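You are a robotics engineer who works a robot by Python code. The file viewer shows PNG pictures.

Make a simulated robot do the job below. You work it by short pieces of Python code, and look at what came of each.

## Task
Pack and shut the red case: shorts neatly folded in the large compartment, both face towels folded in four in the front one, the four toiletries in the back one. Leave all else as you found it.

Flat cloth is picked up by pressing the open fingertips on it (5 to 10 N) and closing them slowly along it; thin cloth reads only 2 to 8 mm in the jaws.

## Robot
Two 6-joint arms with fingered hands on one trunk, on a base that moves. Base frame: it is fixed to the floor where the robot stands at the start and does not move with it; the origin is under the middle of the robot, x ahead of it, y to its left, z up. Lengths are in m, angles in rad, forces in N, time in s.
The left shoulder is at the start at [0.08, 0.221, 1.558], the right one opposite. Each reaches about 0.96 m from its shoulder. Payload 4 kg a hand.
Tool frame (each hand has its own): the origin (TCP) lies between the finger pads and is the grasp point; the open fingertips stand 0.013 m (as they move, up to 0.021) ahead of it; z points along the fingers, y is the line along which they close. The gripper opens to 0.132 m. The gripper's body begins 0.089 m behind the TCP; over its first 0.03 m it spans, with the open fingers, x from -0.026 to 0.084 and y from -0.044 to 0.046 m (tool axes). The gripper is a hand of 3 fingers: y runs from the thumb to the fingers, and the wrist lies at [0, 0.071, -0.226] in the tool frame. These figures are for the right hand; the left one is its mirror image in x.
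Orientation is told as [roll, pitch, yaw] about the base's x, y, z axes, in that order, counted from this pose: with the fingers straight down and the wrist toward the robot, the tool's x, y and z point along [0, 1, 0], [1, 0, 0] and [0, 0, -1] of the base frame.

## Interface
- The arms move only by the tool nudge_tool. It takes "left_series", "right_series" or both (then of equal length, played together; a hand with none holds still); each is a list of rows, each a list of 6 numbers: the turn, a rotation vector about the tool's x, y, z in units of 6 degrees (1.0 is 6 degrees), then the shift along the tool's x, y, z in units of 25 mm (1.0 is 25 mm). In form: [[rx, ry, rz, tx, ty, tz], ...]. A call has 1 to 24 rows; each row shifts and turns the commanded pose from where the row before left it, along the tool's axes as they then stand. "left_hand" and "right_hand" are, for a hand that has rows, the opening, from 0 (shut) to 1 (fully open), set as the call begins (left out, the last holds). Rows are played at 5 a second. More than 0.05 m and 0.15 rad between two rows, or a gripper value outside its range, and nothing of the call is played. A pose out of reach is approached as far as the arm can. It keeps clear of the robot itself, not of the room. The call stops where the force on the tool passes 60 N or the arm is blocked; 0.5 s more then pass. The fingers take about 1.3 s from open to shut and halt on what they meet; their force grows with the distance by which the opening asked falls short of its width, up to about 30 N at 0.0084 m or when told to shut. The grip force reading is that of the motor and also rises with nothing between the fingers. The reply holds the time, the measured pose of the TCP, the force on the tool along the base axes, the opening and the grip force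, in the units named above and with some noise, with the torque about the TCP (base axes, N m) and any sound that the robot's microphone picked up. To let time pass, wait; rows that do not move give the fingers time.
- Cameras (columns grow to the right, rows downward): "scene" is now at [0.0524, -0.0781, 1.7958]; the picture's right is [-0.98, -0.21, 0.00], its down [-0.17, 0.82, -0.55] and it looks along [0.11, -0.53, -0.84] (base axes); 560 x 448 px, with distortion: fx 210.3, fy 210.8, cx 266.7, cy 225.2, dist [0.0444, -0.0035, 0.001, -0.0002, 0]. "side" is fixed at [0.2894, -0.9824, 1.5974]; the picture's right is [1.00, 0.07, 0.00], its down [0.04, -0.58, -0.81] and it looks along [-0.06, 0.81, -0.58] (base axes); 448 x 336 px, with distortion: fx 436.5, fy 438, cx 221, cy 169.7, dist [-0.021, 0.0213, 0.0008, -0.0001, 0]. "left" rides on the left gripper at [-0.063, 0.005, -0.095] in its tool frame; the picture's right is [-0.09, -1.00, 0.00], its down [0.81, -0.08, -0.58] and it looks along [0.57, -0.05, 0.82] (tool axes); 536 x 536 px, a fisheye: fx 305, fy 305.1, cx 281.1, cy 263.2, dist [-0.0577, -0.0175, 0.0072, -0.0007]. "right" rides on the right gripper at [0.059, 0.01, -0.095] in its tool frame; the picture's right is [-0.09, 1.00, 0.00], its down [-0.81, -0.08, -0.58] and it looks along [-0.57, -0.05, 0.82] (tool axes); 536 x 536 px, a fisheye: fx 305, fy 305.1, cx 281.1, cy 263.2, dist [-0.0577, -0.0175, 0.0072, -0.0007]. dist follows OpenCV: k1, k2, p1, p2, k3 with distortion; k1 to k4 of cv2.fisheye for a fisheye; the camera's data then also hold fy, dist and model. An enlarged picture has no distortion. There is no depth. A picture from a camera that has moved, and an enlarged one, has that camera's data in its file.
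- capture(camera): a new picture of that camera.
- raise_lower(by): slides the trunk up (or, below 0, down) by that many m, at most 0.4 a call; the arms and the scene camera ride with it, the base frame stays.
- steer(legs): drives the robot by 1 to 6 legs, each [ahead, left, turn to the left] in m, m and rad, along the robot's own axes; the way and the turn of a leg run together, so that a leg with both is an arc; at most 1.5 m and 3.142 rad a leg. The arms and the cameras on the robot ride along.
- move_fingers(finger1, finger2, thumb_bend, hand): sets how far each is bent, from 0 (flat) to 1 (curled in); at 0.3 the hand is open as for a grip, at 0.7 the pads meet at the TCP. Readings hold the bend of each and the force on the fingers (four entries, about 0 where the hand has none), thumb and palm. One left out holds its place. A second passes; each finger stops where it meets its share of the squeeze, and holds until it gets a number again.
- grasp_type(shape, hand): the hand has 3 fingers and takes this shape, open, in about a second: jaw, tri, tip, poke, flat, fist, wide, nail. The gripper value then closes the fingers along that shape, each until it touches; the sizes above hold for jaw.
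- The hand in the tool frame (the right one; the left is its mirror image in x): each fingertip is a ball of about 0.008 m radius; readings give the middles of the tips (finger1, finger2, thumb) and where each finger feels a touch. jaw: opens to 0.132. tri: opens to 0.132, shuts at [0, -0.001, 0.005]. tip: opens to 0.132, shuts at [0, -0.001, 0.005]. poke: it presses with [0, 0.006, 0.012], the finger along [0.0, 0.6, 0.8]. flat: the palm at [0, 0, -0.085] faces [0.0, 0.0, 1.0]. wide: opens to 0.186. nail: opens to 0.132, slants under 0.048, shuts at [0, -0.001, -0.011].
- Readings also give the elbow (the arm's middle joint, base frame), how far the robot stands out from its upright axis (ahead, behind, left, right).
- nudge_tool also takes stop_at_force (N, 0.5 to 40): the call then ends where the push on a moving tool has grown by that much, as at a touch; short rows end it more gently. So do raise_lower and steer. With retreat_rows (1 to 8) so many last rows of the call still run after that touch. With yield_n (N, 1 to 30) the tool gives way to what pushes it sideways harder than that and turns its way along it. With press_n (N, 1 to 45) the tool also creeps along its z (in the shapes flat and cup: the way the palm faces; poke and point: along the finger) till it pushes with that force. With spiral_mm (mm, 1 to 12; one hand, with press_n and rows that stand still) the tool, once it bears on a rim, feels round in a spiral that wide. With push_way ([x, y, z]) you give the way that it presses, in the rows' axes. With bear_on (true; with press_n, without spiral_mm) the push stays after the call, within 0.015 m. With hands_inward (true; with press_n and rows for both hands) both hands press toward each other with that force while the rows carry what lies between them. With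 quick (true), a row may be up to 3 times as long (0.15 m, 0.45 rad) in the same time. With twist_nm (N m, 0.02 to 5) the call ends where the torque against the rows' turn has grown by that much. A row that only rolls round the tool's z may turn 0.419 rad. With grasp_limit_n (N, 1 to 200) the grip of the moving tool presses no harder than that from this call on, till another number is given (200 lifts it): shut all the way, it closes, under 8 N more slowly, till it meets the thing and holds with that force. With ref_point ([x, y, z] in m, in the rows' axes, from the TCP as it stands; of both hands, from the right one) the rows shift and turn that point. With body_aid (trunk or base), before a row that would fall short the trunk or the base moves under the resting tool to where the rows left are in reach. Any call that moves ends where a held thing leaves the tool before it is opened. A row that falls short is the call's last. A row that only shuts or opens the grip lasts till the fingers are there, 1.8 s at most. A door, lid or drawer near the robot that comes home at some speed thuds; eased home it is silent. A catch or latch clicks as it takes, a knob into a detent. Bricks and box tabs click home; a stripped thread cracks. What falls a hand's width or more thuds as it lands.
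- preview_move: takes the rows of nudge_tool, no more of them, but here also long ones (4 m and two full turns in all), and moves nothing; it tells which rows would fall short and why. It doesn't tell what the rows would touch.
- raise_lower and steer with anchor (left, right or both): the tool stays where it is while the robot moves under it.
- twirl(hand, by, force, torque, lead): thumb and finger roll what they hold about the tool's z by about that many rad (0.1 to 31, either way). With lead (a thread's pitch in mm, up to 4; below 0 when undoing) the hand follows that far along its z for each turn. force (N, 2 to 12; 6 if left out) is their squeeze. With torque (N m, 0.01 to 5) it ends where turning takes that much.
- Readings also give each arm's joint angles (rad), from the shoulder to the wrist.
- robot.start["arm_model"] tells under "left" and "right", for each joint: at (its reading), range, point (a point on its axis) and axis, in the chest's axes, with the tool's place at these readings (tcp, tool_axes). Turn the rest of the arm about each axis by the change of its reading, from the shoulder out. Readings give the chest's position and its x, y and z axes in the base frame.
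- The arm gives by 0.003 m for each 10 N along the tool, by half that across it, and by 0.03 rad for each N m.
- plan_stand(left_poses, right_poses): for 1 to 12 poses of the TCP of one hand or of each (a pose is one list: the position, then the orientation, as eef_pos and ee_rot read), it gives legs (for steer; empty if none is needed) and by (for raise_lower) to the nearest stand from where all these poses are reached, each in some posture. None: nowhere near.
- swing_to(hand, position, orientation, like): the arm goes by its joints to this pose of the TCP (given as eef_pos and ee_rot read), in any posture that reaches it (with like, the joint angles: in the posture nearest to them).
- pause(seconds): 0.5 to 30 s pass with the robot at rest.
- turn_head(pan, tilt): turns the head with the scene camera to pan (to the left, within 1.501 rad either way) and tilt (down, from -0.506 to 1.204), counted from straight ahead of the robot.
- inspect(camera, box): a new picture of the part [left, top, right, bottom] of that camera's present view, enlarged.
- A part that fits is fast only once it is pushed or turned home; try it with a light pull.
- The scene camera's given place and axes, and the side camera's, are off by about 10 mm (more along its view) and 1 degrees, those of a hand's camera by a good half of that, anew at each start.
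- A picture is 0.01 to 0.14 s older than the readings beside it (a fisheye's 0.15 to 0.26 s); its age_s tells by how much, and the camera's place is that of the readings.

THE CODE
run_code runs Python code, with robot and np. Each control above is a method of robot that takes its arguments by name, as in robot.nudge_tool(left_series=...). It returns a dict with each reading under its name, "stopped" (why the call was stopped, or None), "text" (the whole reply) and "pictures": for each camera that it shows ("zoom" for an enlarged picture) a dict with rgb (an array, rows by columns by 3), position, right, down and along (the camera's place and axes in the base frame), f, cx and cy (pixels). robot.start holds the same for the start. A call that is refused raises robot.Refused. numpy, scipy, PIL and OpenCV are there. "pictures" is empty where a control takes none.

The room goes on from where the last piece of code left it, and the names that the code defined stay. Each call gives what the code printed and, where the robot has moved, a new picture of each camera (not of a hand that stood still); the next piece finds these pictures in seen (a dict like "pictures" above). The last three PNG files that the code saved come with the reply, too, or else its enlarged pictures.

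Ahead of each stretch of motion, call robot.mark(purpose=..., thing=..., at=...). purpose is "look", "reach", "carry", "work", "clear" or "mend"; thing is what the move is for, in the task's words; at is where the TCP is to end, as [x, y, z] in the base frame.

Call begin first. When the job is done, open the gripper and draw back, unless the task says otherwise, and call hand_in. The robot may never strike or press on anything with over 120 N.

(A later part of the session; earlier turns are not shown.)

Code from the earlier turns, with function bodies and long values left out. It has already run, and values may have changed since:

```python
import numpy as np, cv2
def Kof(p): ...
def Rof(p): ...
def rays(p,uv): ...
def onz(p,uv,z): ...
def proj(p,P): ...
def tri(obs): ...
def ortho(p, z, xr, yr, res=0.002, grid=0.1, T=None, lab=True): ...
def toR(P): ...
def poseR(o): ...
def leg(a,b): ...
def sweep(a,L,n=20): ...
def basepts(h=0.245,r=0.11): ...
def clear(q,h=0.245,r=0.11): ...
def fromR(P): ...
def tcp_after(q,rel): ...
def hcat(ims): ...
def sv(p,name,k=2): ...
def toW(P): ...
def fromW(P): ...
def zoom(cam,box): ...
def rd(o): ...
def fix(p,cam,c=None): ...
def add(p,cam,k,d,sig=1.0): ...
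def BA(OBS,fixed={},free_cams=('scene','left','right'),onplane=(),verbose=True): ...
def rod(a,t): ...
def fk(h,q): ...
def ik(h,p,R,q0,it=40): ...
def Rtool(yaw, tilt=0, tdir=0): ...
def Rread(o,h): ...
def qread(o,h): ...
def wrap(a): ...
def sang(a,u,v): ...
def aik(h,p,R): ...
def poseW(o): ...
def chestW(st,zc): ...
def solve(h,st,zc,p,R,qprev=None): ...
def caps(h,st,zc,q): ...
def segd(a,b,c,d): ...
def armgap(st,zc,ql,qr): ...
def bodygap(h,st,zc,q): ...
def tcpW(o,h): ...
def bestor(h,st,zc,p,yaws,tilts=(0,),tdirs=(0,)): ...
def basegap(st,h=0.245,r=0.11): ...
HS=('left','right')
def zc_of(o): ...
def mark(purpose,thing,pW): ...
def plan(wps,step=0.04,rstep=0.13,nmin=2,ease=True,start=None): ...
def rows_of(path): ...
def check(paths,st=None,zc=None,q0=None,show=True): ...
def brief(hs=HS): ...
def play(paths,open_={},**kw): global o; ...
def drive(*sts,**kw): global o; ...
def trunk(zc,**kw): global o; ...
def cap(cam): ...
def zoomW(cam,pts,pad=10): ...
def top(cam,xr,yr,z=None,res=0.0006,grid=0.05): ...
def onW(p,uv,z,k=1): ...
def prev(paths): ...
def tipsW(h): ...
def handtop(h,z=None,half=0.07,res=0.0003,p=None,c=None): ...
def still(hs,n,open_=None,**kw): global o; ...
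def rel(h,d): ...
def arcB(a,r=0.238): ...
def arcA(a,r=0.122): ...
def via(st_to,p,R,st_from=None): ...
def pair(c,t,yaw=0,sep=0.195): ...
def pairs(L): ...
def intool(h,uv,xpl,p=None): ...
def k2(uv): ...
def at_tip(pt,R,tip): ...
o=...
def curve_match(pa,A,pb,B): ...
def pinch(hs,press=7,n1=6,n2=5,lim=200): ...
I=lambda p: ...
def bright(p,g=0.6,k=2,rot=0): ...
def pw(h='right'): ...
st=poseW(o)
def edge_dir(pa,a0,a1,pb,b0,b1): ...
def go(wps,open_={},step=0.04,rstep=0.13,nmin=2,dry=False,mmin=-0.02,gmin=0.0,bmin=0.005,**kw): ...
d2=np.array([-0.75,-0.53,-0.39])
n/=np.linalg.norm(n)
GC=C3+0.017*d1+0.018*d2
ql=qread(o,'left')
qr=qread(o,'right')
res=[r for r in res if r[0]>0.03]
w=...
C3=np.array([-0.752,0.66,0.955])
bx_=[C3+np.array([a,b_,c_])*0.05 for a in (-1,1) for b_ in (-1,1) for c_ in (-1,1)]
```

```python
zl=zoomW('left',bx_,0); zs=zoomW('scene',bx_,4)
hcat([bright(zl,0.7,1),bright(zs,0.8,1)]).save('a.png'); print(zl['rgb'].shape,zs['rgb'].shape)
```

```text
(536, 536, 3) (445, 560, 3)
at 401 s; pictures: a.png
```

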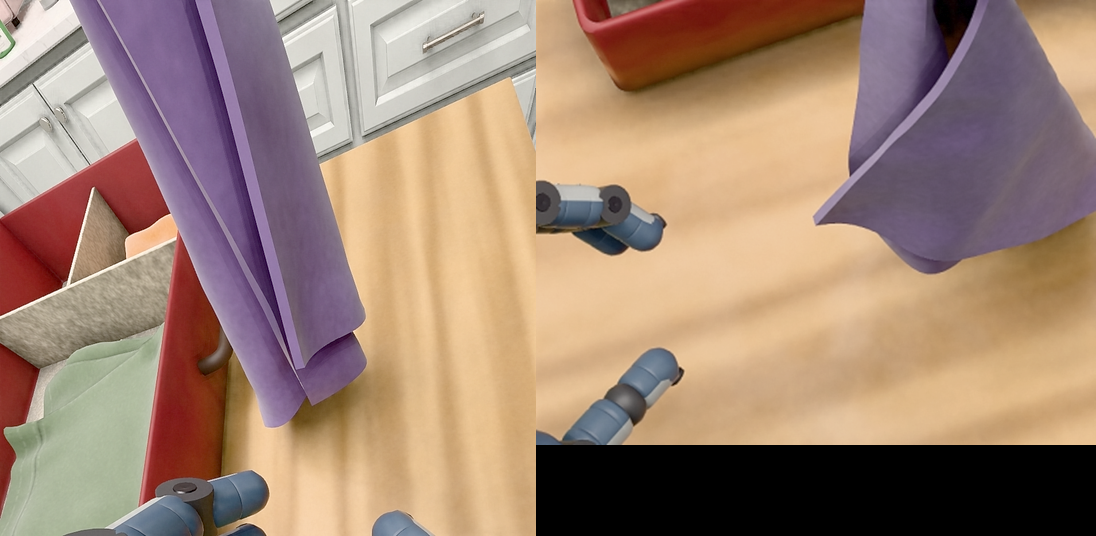

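```python
C3,e=tri([(zl,[300,367]),(zs,[279,221])]); C3=toW(C3)[0]; print(C3,e)
d2,a2=edge_dir(zl,[303,367],[320,349],zs,[280,223],[330,229]); print(d2,a2)
pr_=tcpW(o,'right')[0]; print('to clamp',(pr_-C3)/np.linalg.norm(pr_-C3),np.linalg.norm(pr_-C3))
c0=toW(zl['position'])[0]; d=toW(rays(zl,[312,404]))[0]
for t in (0.15,0.17,0.19,0.21,0.23): X=c0+t*d; print(X,np.linalg.norm(X-pr_).round(3),proj(zs,fromW(X)))
print(toW(tri([(zl,[364,322]),(zs,[420,259])])[0]))
```

```text
[-0.7452  0.6637  0.9552] [0.0020759298953782457, 0.0020759298953781018]
[-0.3079 -0.8497 -0.4281] 35.681361766770024
to clamp [ 0.1173 -0.3598  0.9256] 0.21917412886774648
[-0.7473  0.6819  0.9519] 0.23 [[238.1845 237.579 ]]
[-0.7429  0.6692  0.937 ] 0.238 [[267.9536 227.2543]]
[-0.7385  0.6565  0.9222] 0.247 [[296.6195 217.3122]]
[-0.7342  0.6439  0.9073] 0.258 [[324.2427 207.7318]]
[-0.7298  0.6312  0.8925] 0.27 [[350.8788 198.4936]]
[[-0.7733  0.6116  0.9241]]
at 401 s; pictures: none, as the robot has not moved
```

```python
RC3=Rtool(-22,54,-82); GC=np.array([-0.751,0.650,0.966])
wl=[(GC+[0.004,0.04,0.0],Rtool(-20,53,-80)),(GC,RC3)]
mark('work','purple face towel',GC)
go({'left':wl},{'left':0.024},step=0.02)
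bright(fix(zoom('left',[170,130,400,360]),'left'),0.7,2).save('a.png'); bright(zoomW('scene',bx_,0),0.8,2).save('b.png')
```

```text
rows 7 {'left': (np.float64(0.01), 0, np.float64(0.15))} armgap 0.118@6 body 0.056 jump 0.06 lowest link 1.08
left [-0.7509  0.6494  0.9666] yaw -11 z [ 0.11 -0.8  -0.59] F [-0.8  1.   3.2] w 0.0258 g 0.1
at 404 s; pictures: scene, left, side, a.png, b.png
```

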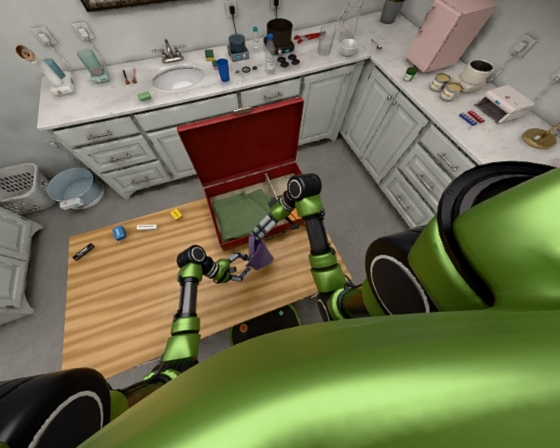

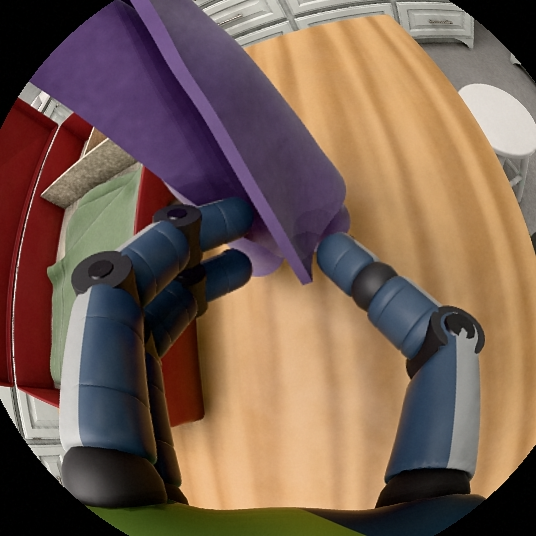

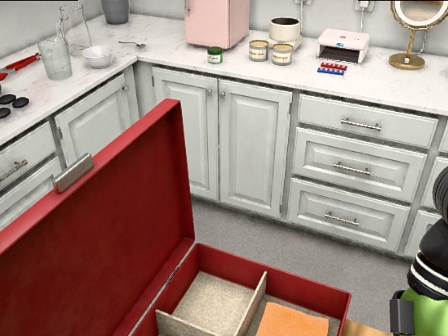

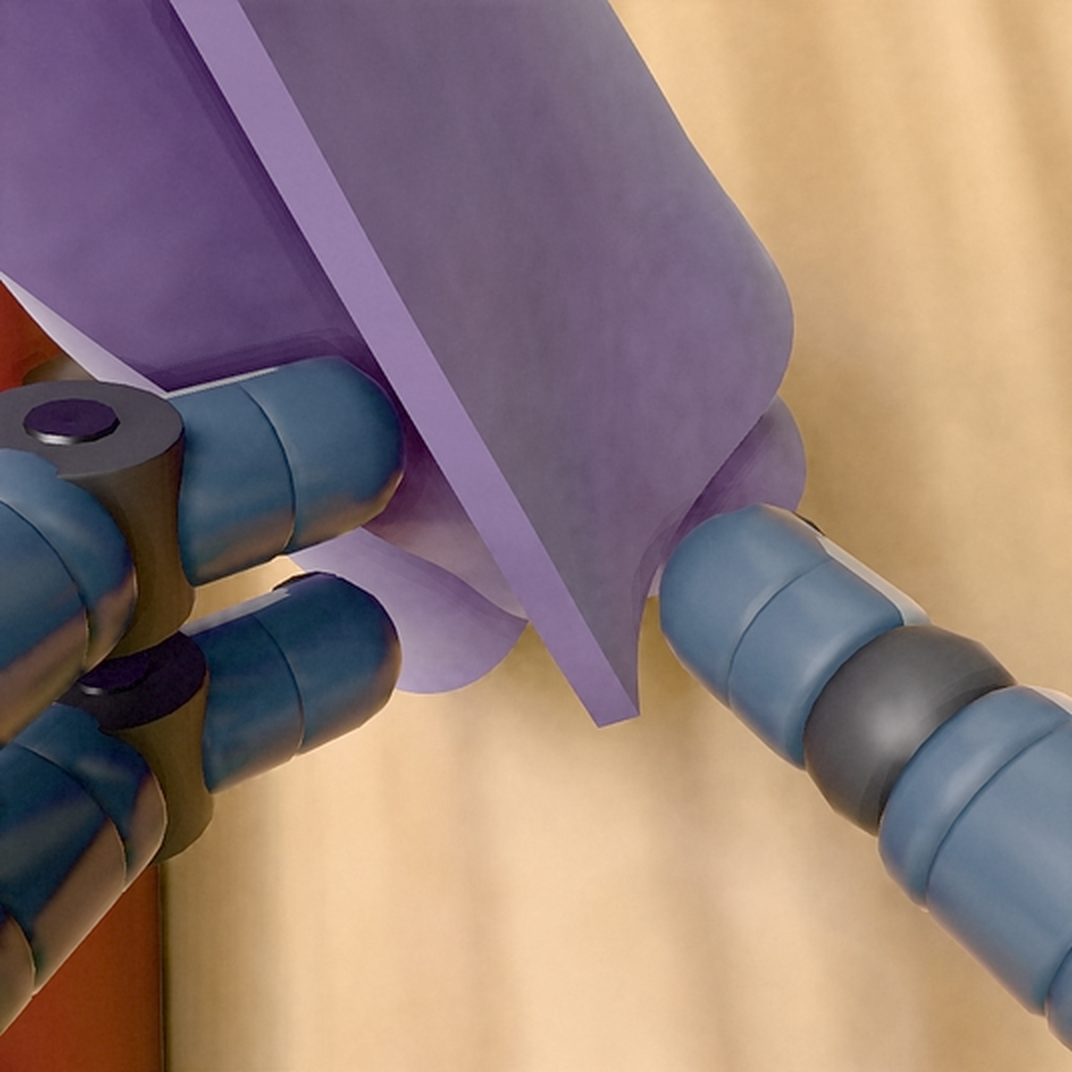

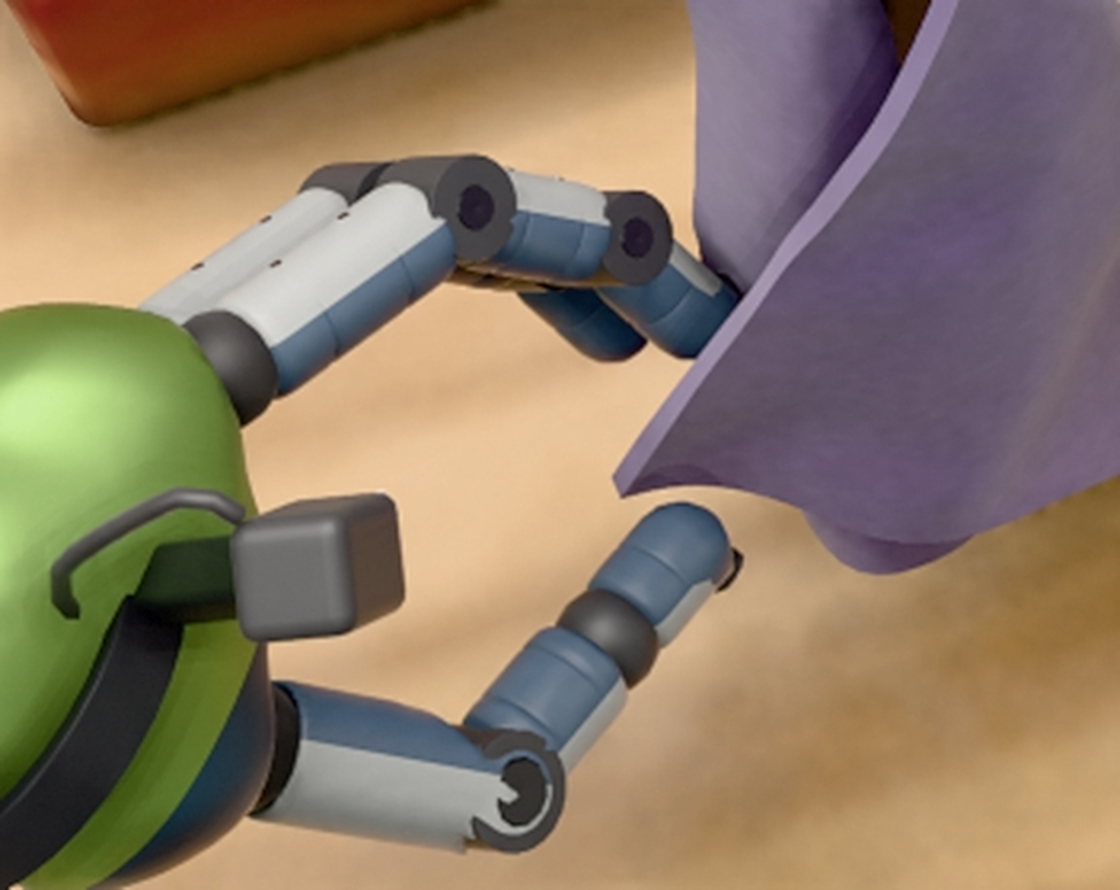

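```python
p,R=tcpW(o,'left')
go({'left':[(p+[0.0,-0.004,0.002],R)]},{'left':0.0},step=0.002,grasp_limit_n=16)
still(['left'],1,0.0,grasp_limit_n=16); brief(['left'])
bright(fix(zoom('left',[170,130,400,360]),'left'),0.7,2).save('a.png')
```

```text
rows 4 {'left': (np.float64(0.15), 0, np.float64(0.15))} armgap 0.113@3 body 0.059 jump 0.01 lowest link 1.08
left [-0.7511  0.6457  0.9689] yaw -11 z [ 0.11 -0.8  -0.59] F [-0.4  0.7  3. ] w 0.0 g 15.9
left [-0.7511  0.6458  0.9689] yaw -11 z [ 0.11 -0.8  -0.59] F [-0.6  0.8  2.9] w 0.0 g 15.5
at 406 s; pictures: scene, left, side, a.png
```

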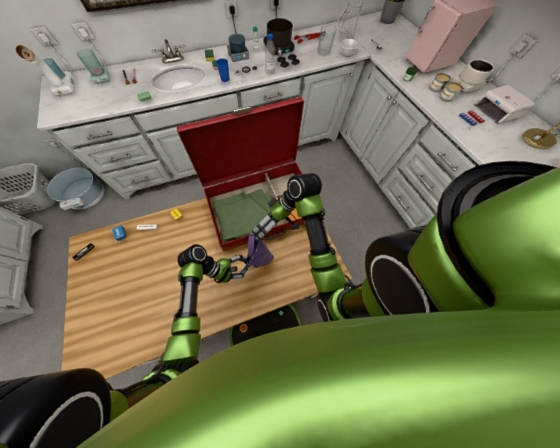

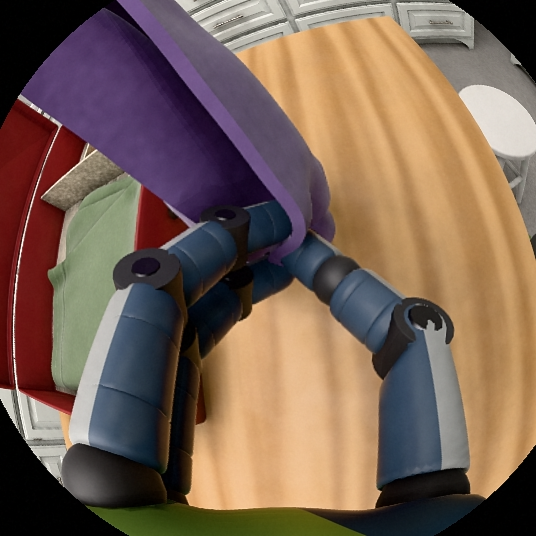

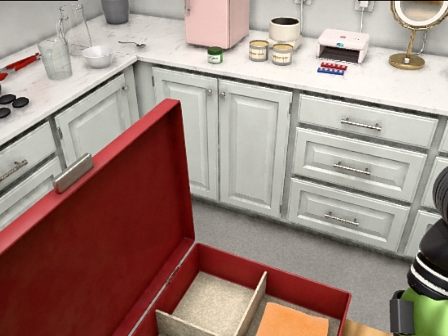

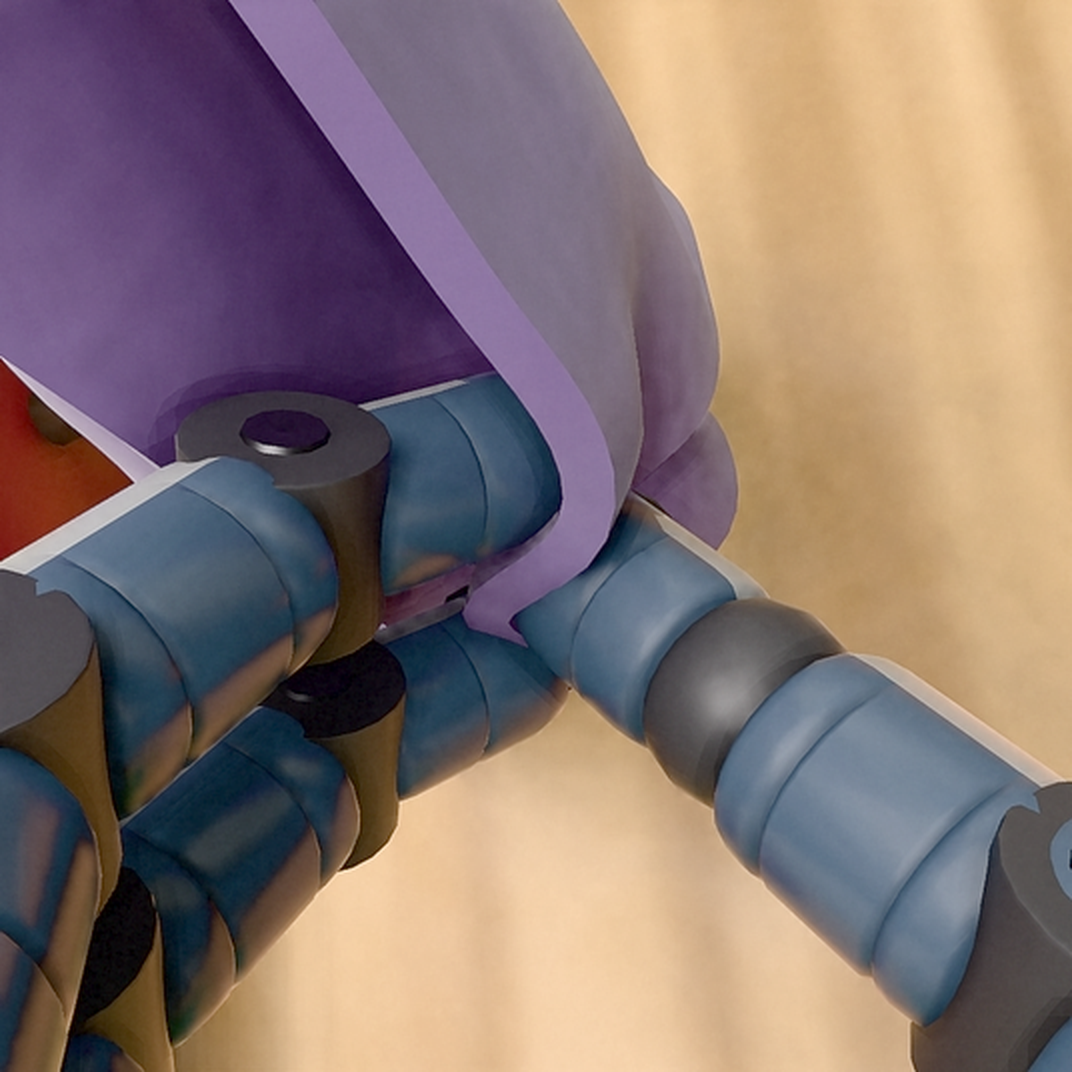

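```python
P_=pair((-0.85,0.69,1.10),50,0,0.212)
w={'right':[((-0.745,0.59,1.155),Rtool(88,57,74)),((-0.79,0.59,1.135),Rtool(44,55,38)),P_['right']],
   'left':[((-0.77,0.70,0.99),Rtool(-12,52,-60)),((-0.805,0.77,1.045),Rtool(-5,50,-28)),P_['left']]}
pth=plan(w,0.03); print([round(float(np.linalg.norm(a[0]-b_[0])),3) for a,b_ in zip(pth['left'],pth['right'])])
mark('work','purple face towel',P_['right'][0])
go(w,step=0.03)
tw=[[x,y,z] for x in (-0.92,-0.72) for y in (0.52,0.84) for z in (0.83,1.12)]
sv(zoomW('scene',tw,4),'b.png',1.5); hcat([I(cap('left')),I(cap('right'))]).save('a.png')
```

```text
[0.201, 0.202, 0.202, 0.201, 0.2, 0.2, 0.2, 0.2, 0.2, 0.2, 0.201, 0.202, 0.202, 0.202, 0.204, 0.206, 0.209, 0.211, 0.212]
rows 18 {'right': (np.float64(0.05), 11, np.float64(0.14)), 'left': (np.float64(0.07), 17, np.float64(0.07))} armgap 0.042@17 body 0.035 jump 0.28 lowest link 1.08
right [-0.8523  0.5848  1.1005] yaw 0 z [ 0.76  0.   -0.65] F [3.2 3.9 1.2] w 0.0 g 15.9
left [-0.8514  0.7969  1.1003] yaw 0 z [ 0.77 -0.   -0.64] F [-3.2 -0.9 -0.1] w 0.0 g 16.0
at 412 s; pictures: scene, right, left, side, b.png, a.png
```

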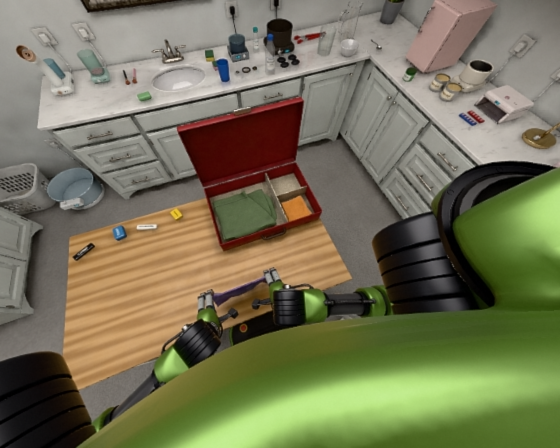

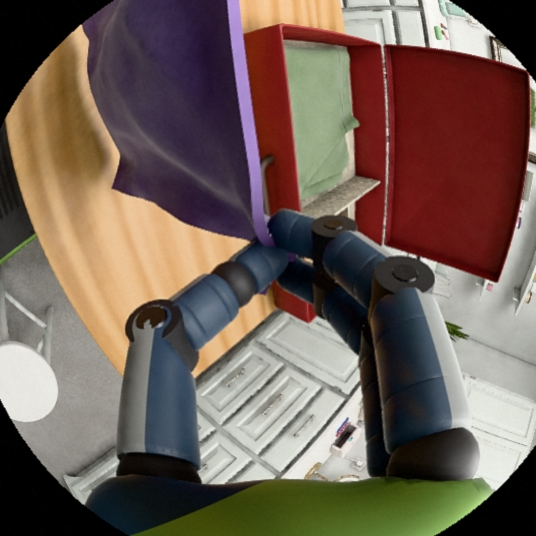

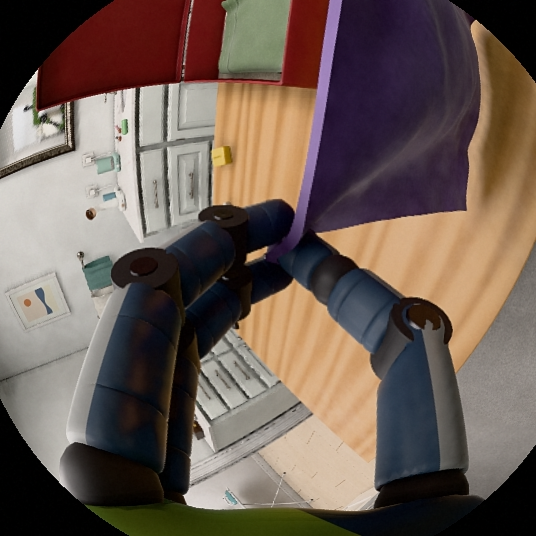

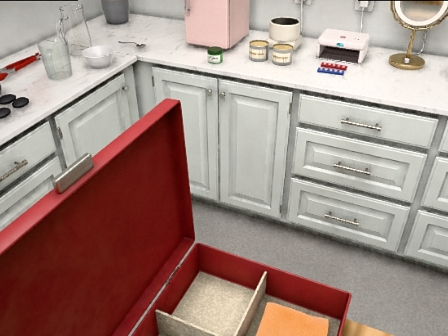

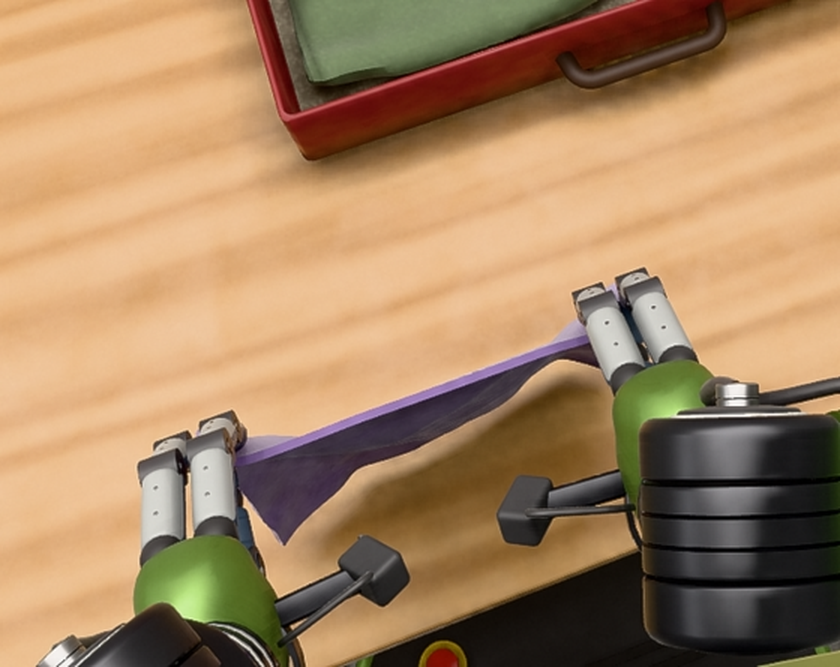

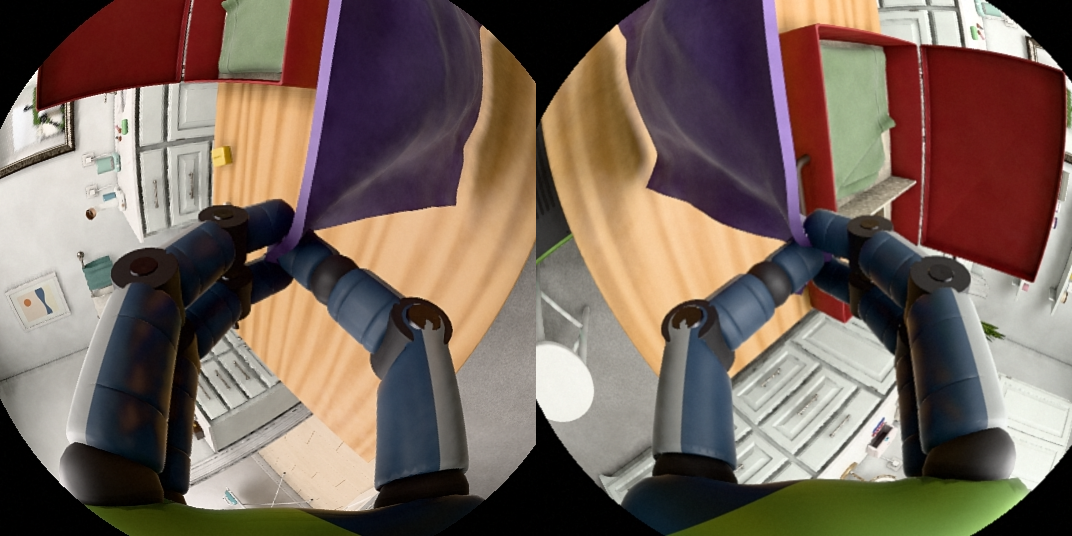

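```python
SEP=0.211
L_=[pair((-0.853,0.693,1.078),48,0,SEP),pair((-0.835,0.695,1.058),46,0,SEP),pair((-0.80,0.695,1.036),43,0,SEP),pair((-0.735,0.695,0.988),37,0,SEP),pair((-0.68,0.695,0.948),31,0,SEP),pair((-0.66,0.695,0.938),29,0,SEP)]
mark('work','purple face towel',L_[-1]['right'][0])
go(pairs(L_),step=0.018)
im,p=top('scene',(-0.90,-0.60),(0.52,0.88),z=0.823,res=0.0004,grid=0.02); im.save('b.png')
hcat([I(cap('left')),I(cap('right'))]).save('a.png')
```

```text
rows 16 {'left': (np.float64(0.09), 0, np.float64(0.25)), 'right': (np.float64(0.16), 0, np.float64(0.27))} armgap 0.041@2 body 0.056 jump 0.14 lowest link 1.12
left [-0.6598  0.8005  0.9362] yaw -0 z [ 0.48  0.   -0.88] F [-2.8 -1.1  0.1] w 0.0 g 16.1
right [-0.6575  0.5893  0.9382] yaw -0 z [ 0.49  0.   -0.87] F [3.5 3.4 0.4] w 0.0 g 16.3
at 416 s; pictures: scene, right, left, side, b.png, a.png
```

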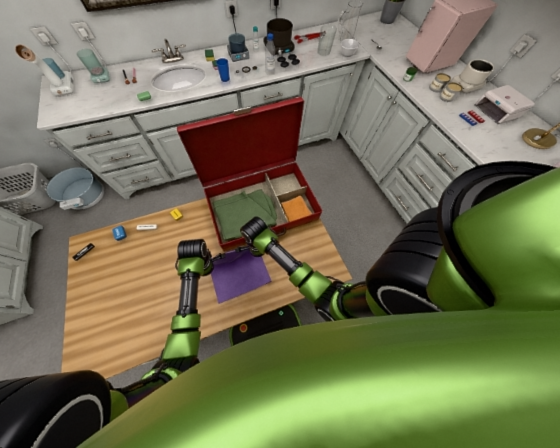

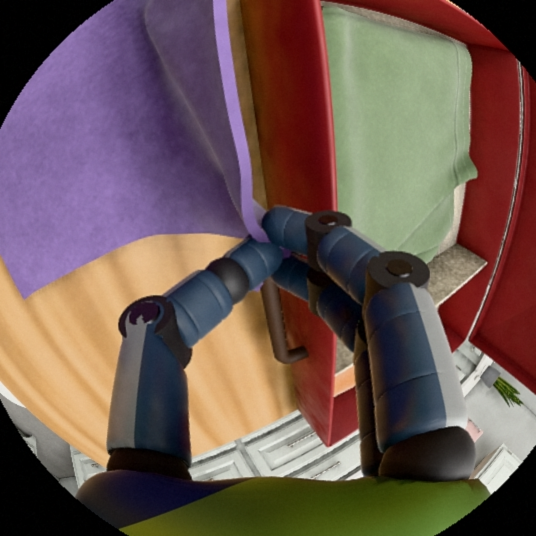

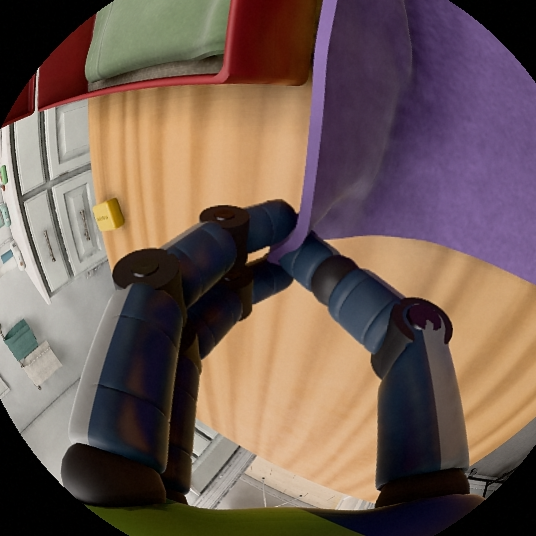

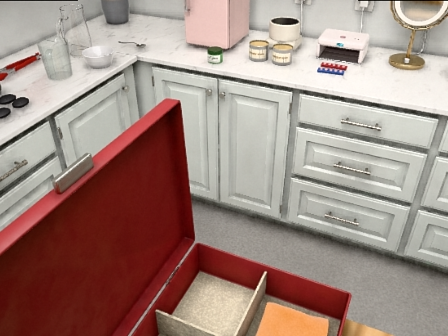

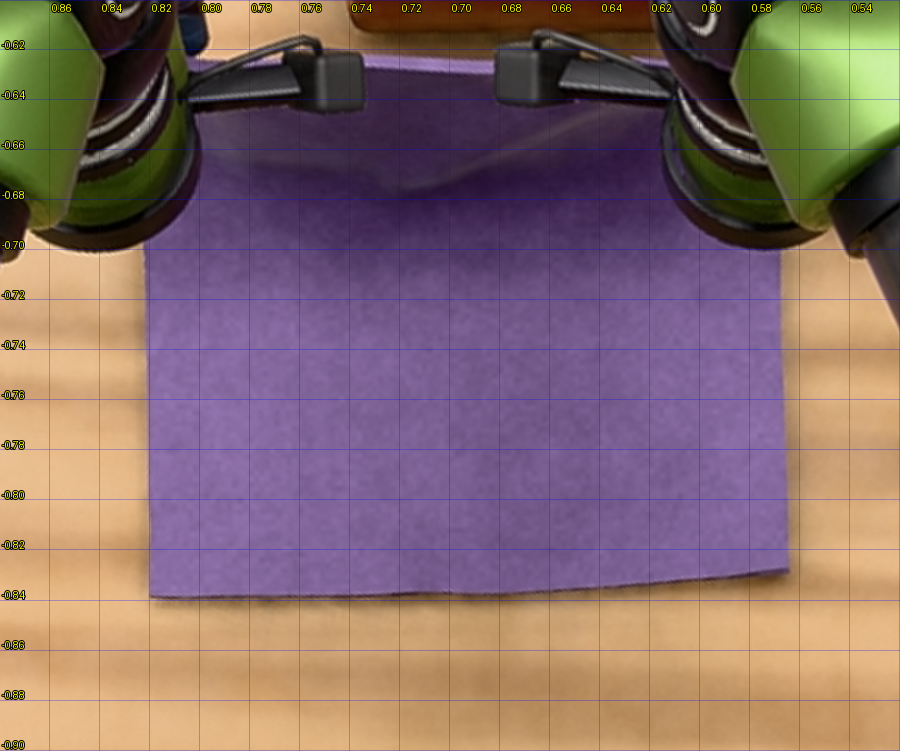

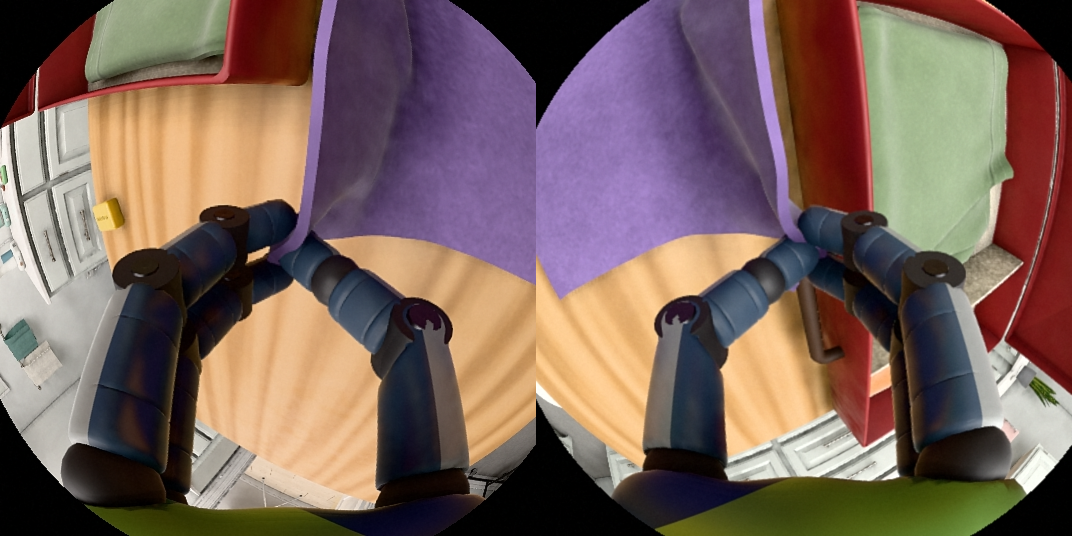

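```python
yc=0.695
def pr2(c,t,dx): 
    P=pair(c,t,0,SEP); return {'left':(P['left'][0]-[dx,0,0],P['left'][1]),'right':(P['right'][0]+[dx,0,0],P['right'][1])}
L_=[pr2((-0.705,yc,0.94),28,0.002),pr2((-0.755,yc,0.918),26,0.004),pr2((-0.79,yc,0.882),23,0.005),pr2((-0.804,yc,0.852),20,0.005)]
mark('work','purple face towel',L_[-1]['right'][0])
go(pairs(L_),step=0.02)
hcat([handtop('left',z=0.824,half=0.08),handtop('right',z=0.824,half=0.08)]).save('b.png')
```

```text
rows 11 {'left': (np.float64(0.24), 1, np.float64(0.4)), 'right': (np.float64(0.25), 2, np.float64(0.41))} armgap 0.041@2 body 0.057 jump 0.05 lowest link 1.04
left [-0.8089  0.7998  0.8518] yaw 0 z [ 0.35  0.   -0.94] F [-2.4 -0.6  0.4] w 0.0 g 16.0
right [-0.8     0.5891  0.8531] yaw -0 z [ 0.34 -0.   -0.94] F [3.8 3.7 0.6] w 0.0 g 15.5
at 419 s; pictures: scene, right, left, side, b.png
```

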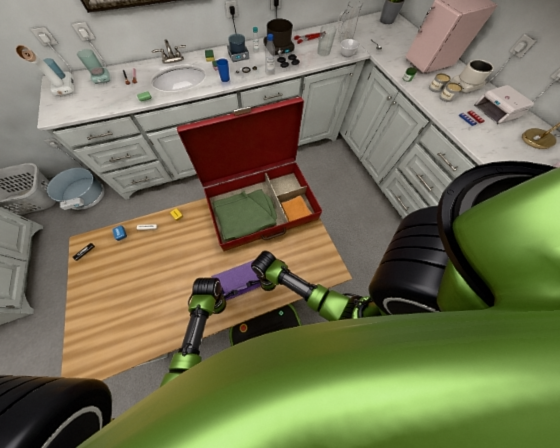

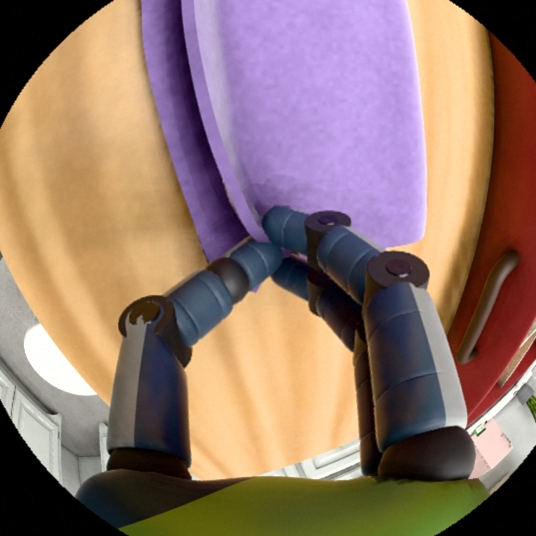

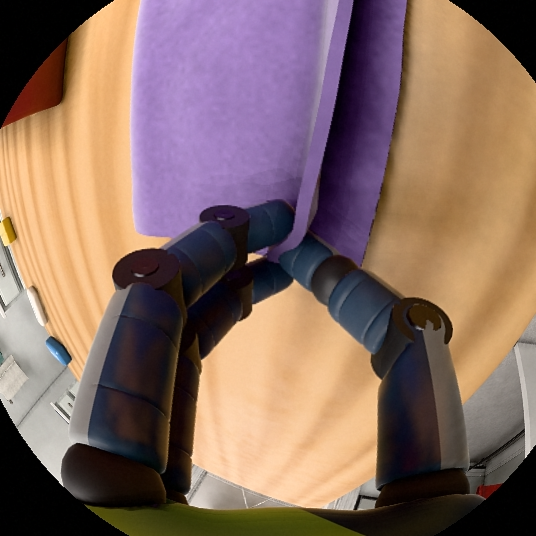

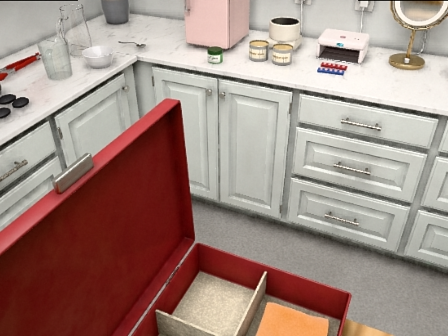

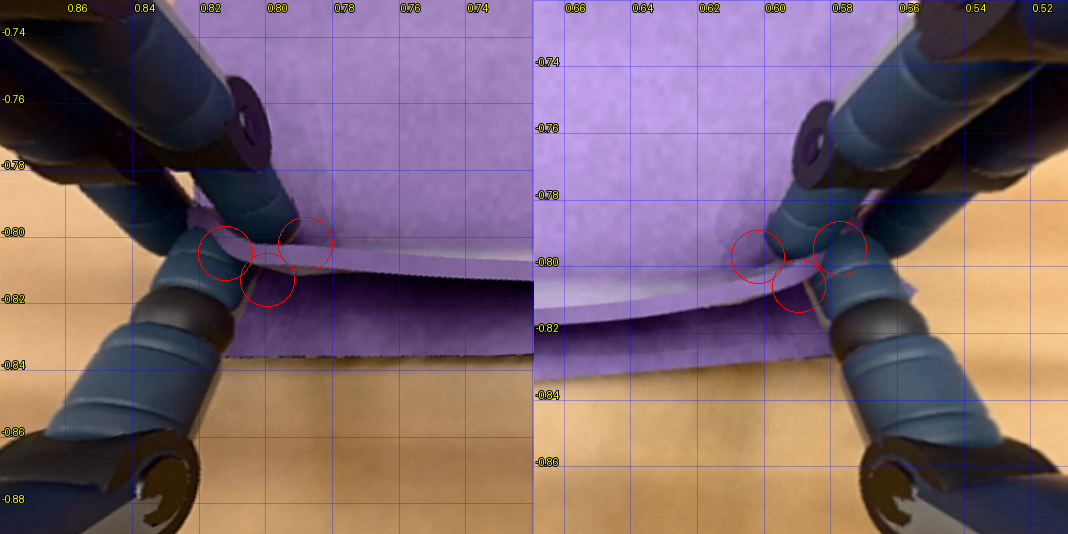

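```python
go(pairs([pr2((-0.8085,yc,0.851),20,0.005)]),step=0.02)
mark('clear','purple face towel',[-0.80,0.60,0.92])
still(HS,2,0.05)
P1=pr2((-0.818,yc,0.872),20,0.005)
w={'left':[P1['left'],((-0.78,0.90,0.92),Rtool(-15,24,-20))],'right':[P1['right'],((-0.795,0.60,0.905),Rtool(12,18,5))]}
go(w,step=0.03)
im,p=top('scene',(-0.87,-0.66),(0.52,0.87),z=0.828,res=0.0004,grid=0.02); im.save('a.png')
hcat([top('left',(-0.87,-0.68),(0.74,0.87),z=0.826,res=0.0004,grid=0.02)[0],top('right',(-0.87,-0.68),(0.52,0.70),z=0.826,res=0.0004,grid=0.02)[0]]).save('b.png')
```

```text
rows 2 {'left': (np.float64(0.41), 0, np.float64(0.41)), 'right': (np.float64(0.41), 0, np.float64(0.42))} armgap 0.041@0 body 0.068 jump 0.02 lowest link 1.04
left [-0.8138  0.8007  0.851 ] yaw 0 z [ 0.34  0.   -0.94] F [-1.8 -0.3  0.1] w 0.0 g 16.1
right [-0.8036  0.5899  0.8508] yaw -0 z [ 0.34 -0.   -0.94] F [4.  3.9 0.2] w 0.0 g 15.4
rows 7 {'left': (np.float64(0.27), 5, np.float64(0.27)), 'right': (np.float64(0.17), 6, np.float64(0.17))} armgap 0.041@0 body 0.014 jump 0.22 lowest link 1.05
left [-0.7794  0.9003  0.9197] yaw -15 z [ 0.38 -0.15 -0.91] F [-2.4 -1.8  0.2] w 0.0499 g 0.1
right [-0.7949  0.6002  0.905 ] yaw 12 z [ 0.3   0.03 -0.95] F [4.6 4.5 0.1] w 0.0498 g 0.1
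at 423 s; pictures: scene, right, left, side, a.png, b.png
```

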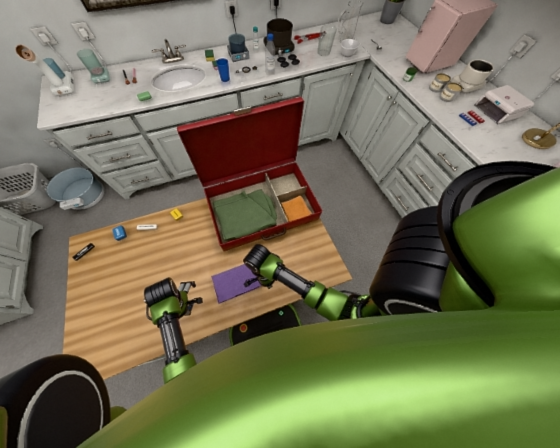

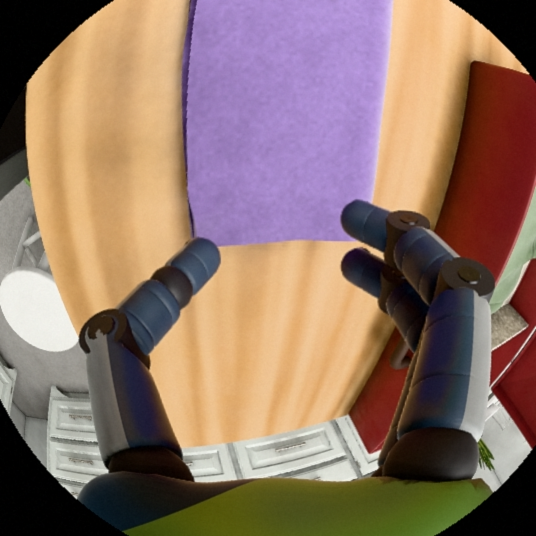

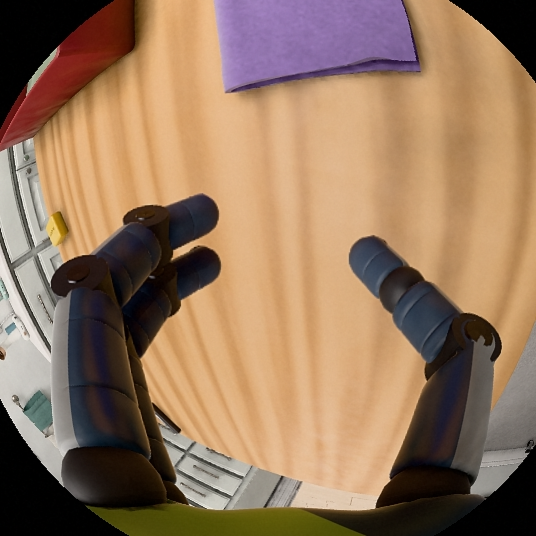

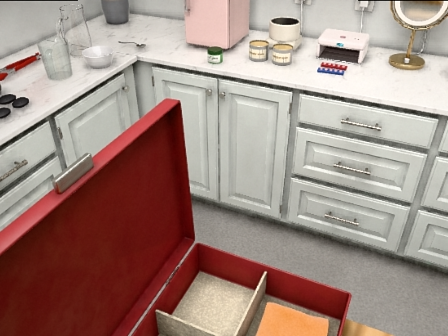

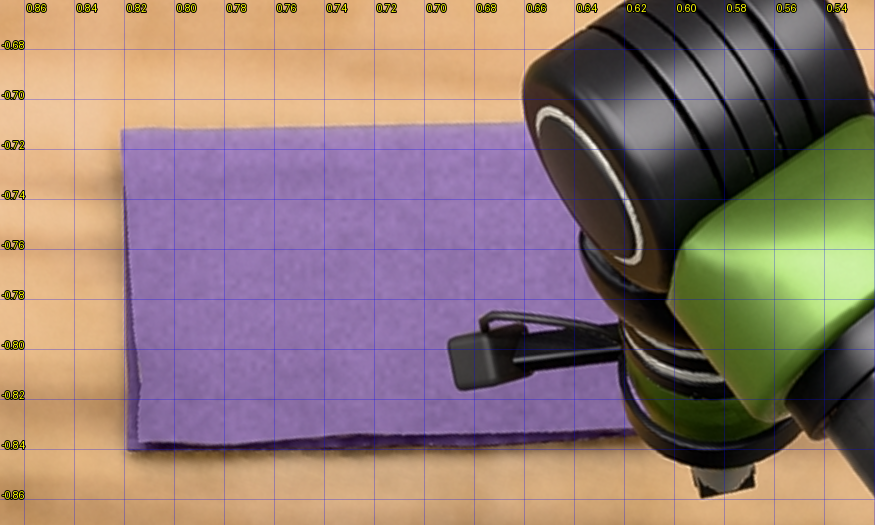

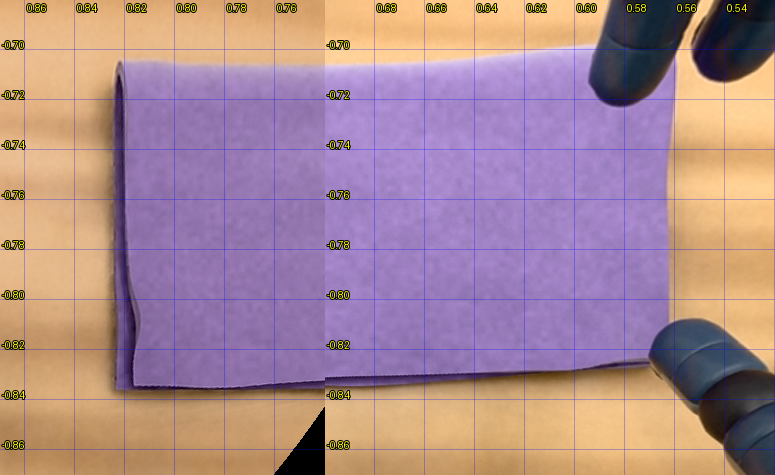

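```python
G=np.array([-0.770,0.699,0.843])
w={'right':[((-0.785,0.645,0.895),Rtool(38,16,10)),((-0.774,0.69,0.872),Rtool(76,8,20)),(G,Rtool(91))]}
mark('reach','purple face towel',G)
go(w,{'right':0.042},step=0.03)
pinch(['right'],press=7,n1=4,n2=5,lim=11)
sv(cap('right'),'a.png',1.5)
mark('carry','purple face towel',[-0.518,0.284,0.895])
go({'right':[((-0.768,0.694,0.90),Rtool(90,7,45)),((-0.755,0.675,0.985),Rtool(90,17,45))]},step=0.025)
zr=fix(zoom('right',[120,30,330,240]),'right'); bright(zr,0.65,2).save('b.png')
```

```text
rows 13 {'right': (np.float64(0.08), 6, np.float64(0.23))} armgap 0.037@12 body 0.028 jump 0.11 lowest link 1.02
right [-0.7697  0.6997  0.8433] yaw 91 z [ 0. -0. -1.] F [6.8 5.4 0.1] w 0.0413 g 0.0
right [-0.7698  0.6995  0.8395] yaw 91 z [ 0.  0. -1.] F [6.1 5.8 6. ] w 0.0421 g 0.1
right [-0.7696  0.7007  0.8397] yaw 91 z [ 0.01  0.   -1.  ] F [6.3 6.5 8.7] w 0.0094 g 0.0
right [-0.7696  0.6993  0.8399] yaw 91 z [ 0.01  0.   -1.  ] F [6.7 5.8 4.7] w 0.0062 g 11.2
rows 8 {'right': (np.float64(0.07), 7, np.float64(0.07))} armgap 0.041@0 body 0.030 jump 0.14 lowest link 1.03
right [-0.7551  0.6749  0.984 ] yaw 91 z [ 0.2   0.2  -0.96] F [ 6.5  6.  -0.4] w 0.0051 g 10.8
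at 432 s; pictures: scene, right, side, a.png, b.png
```

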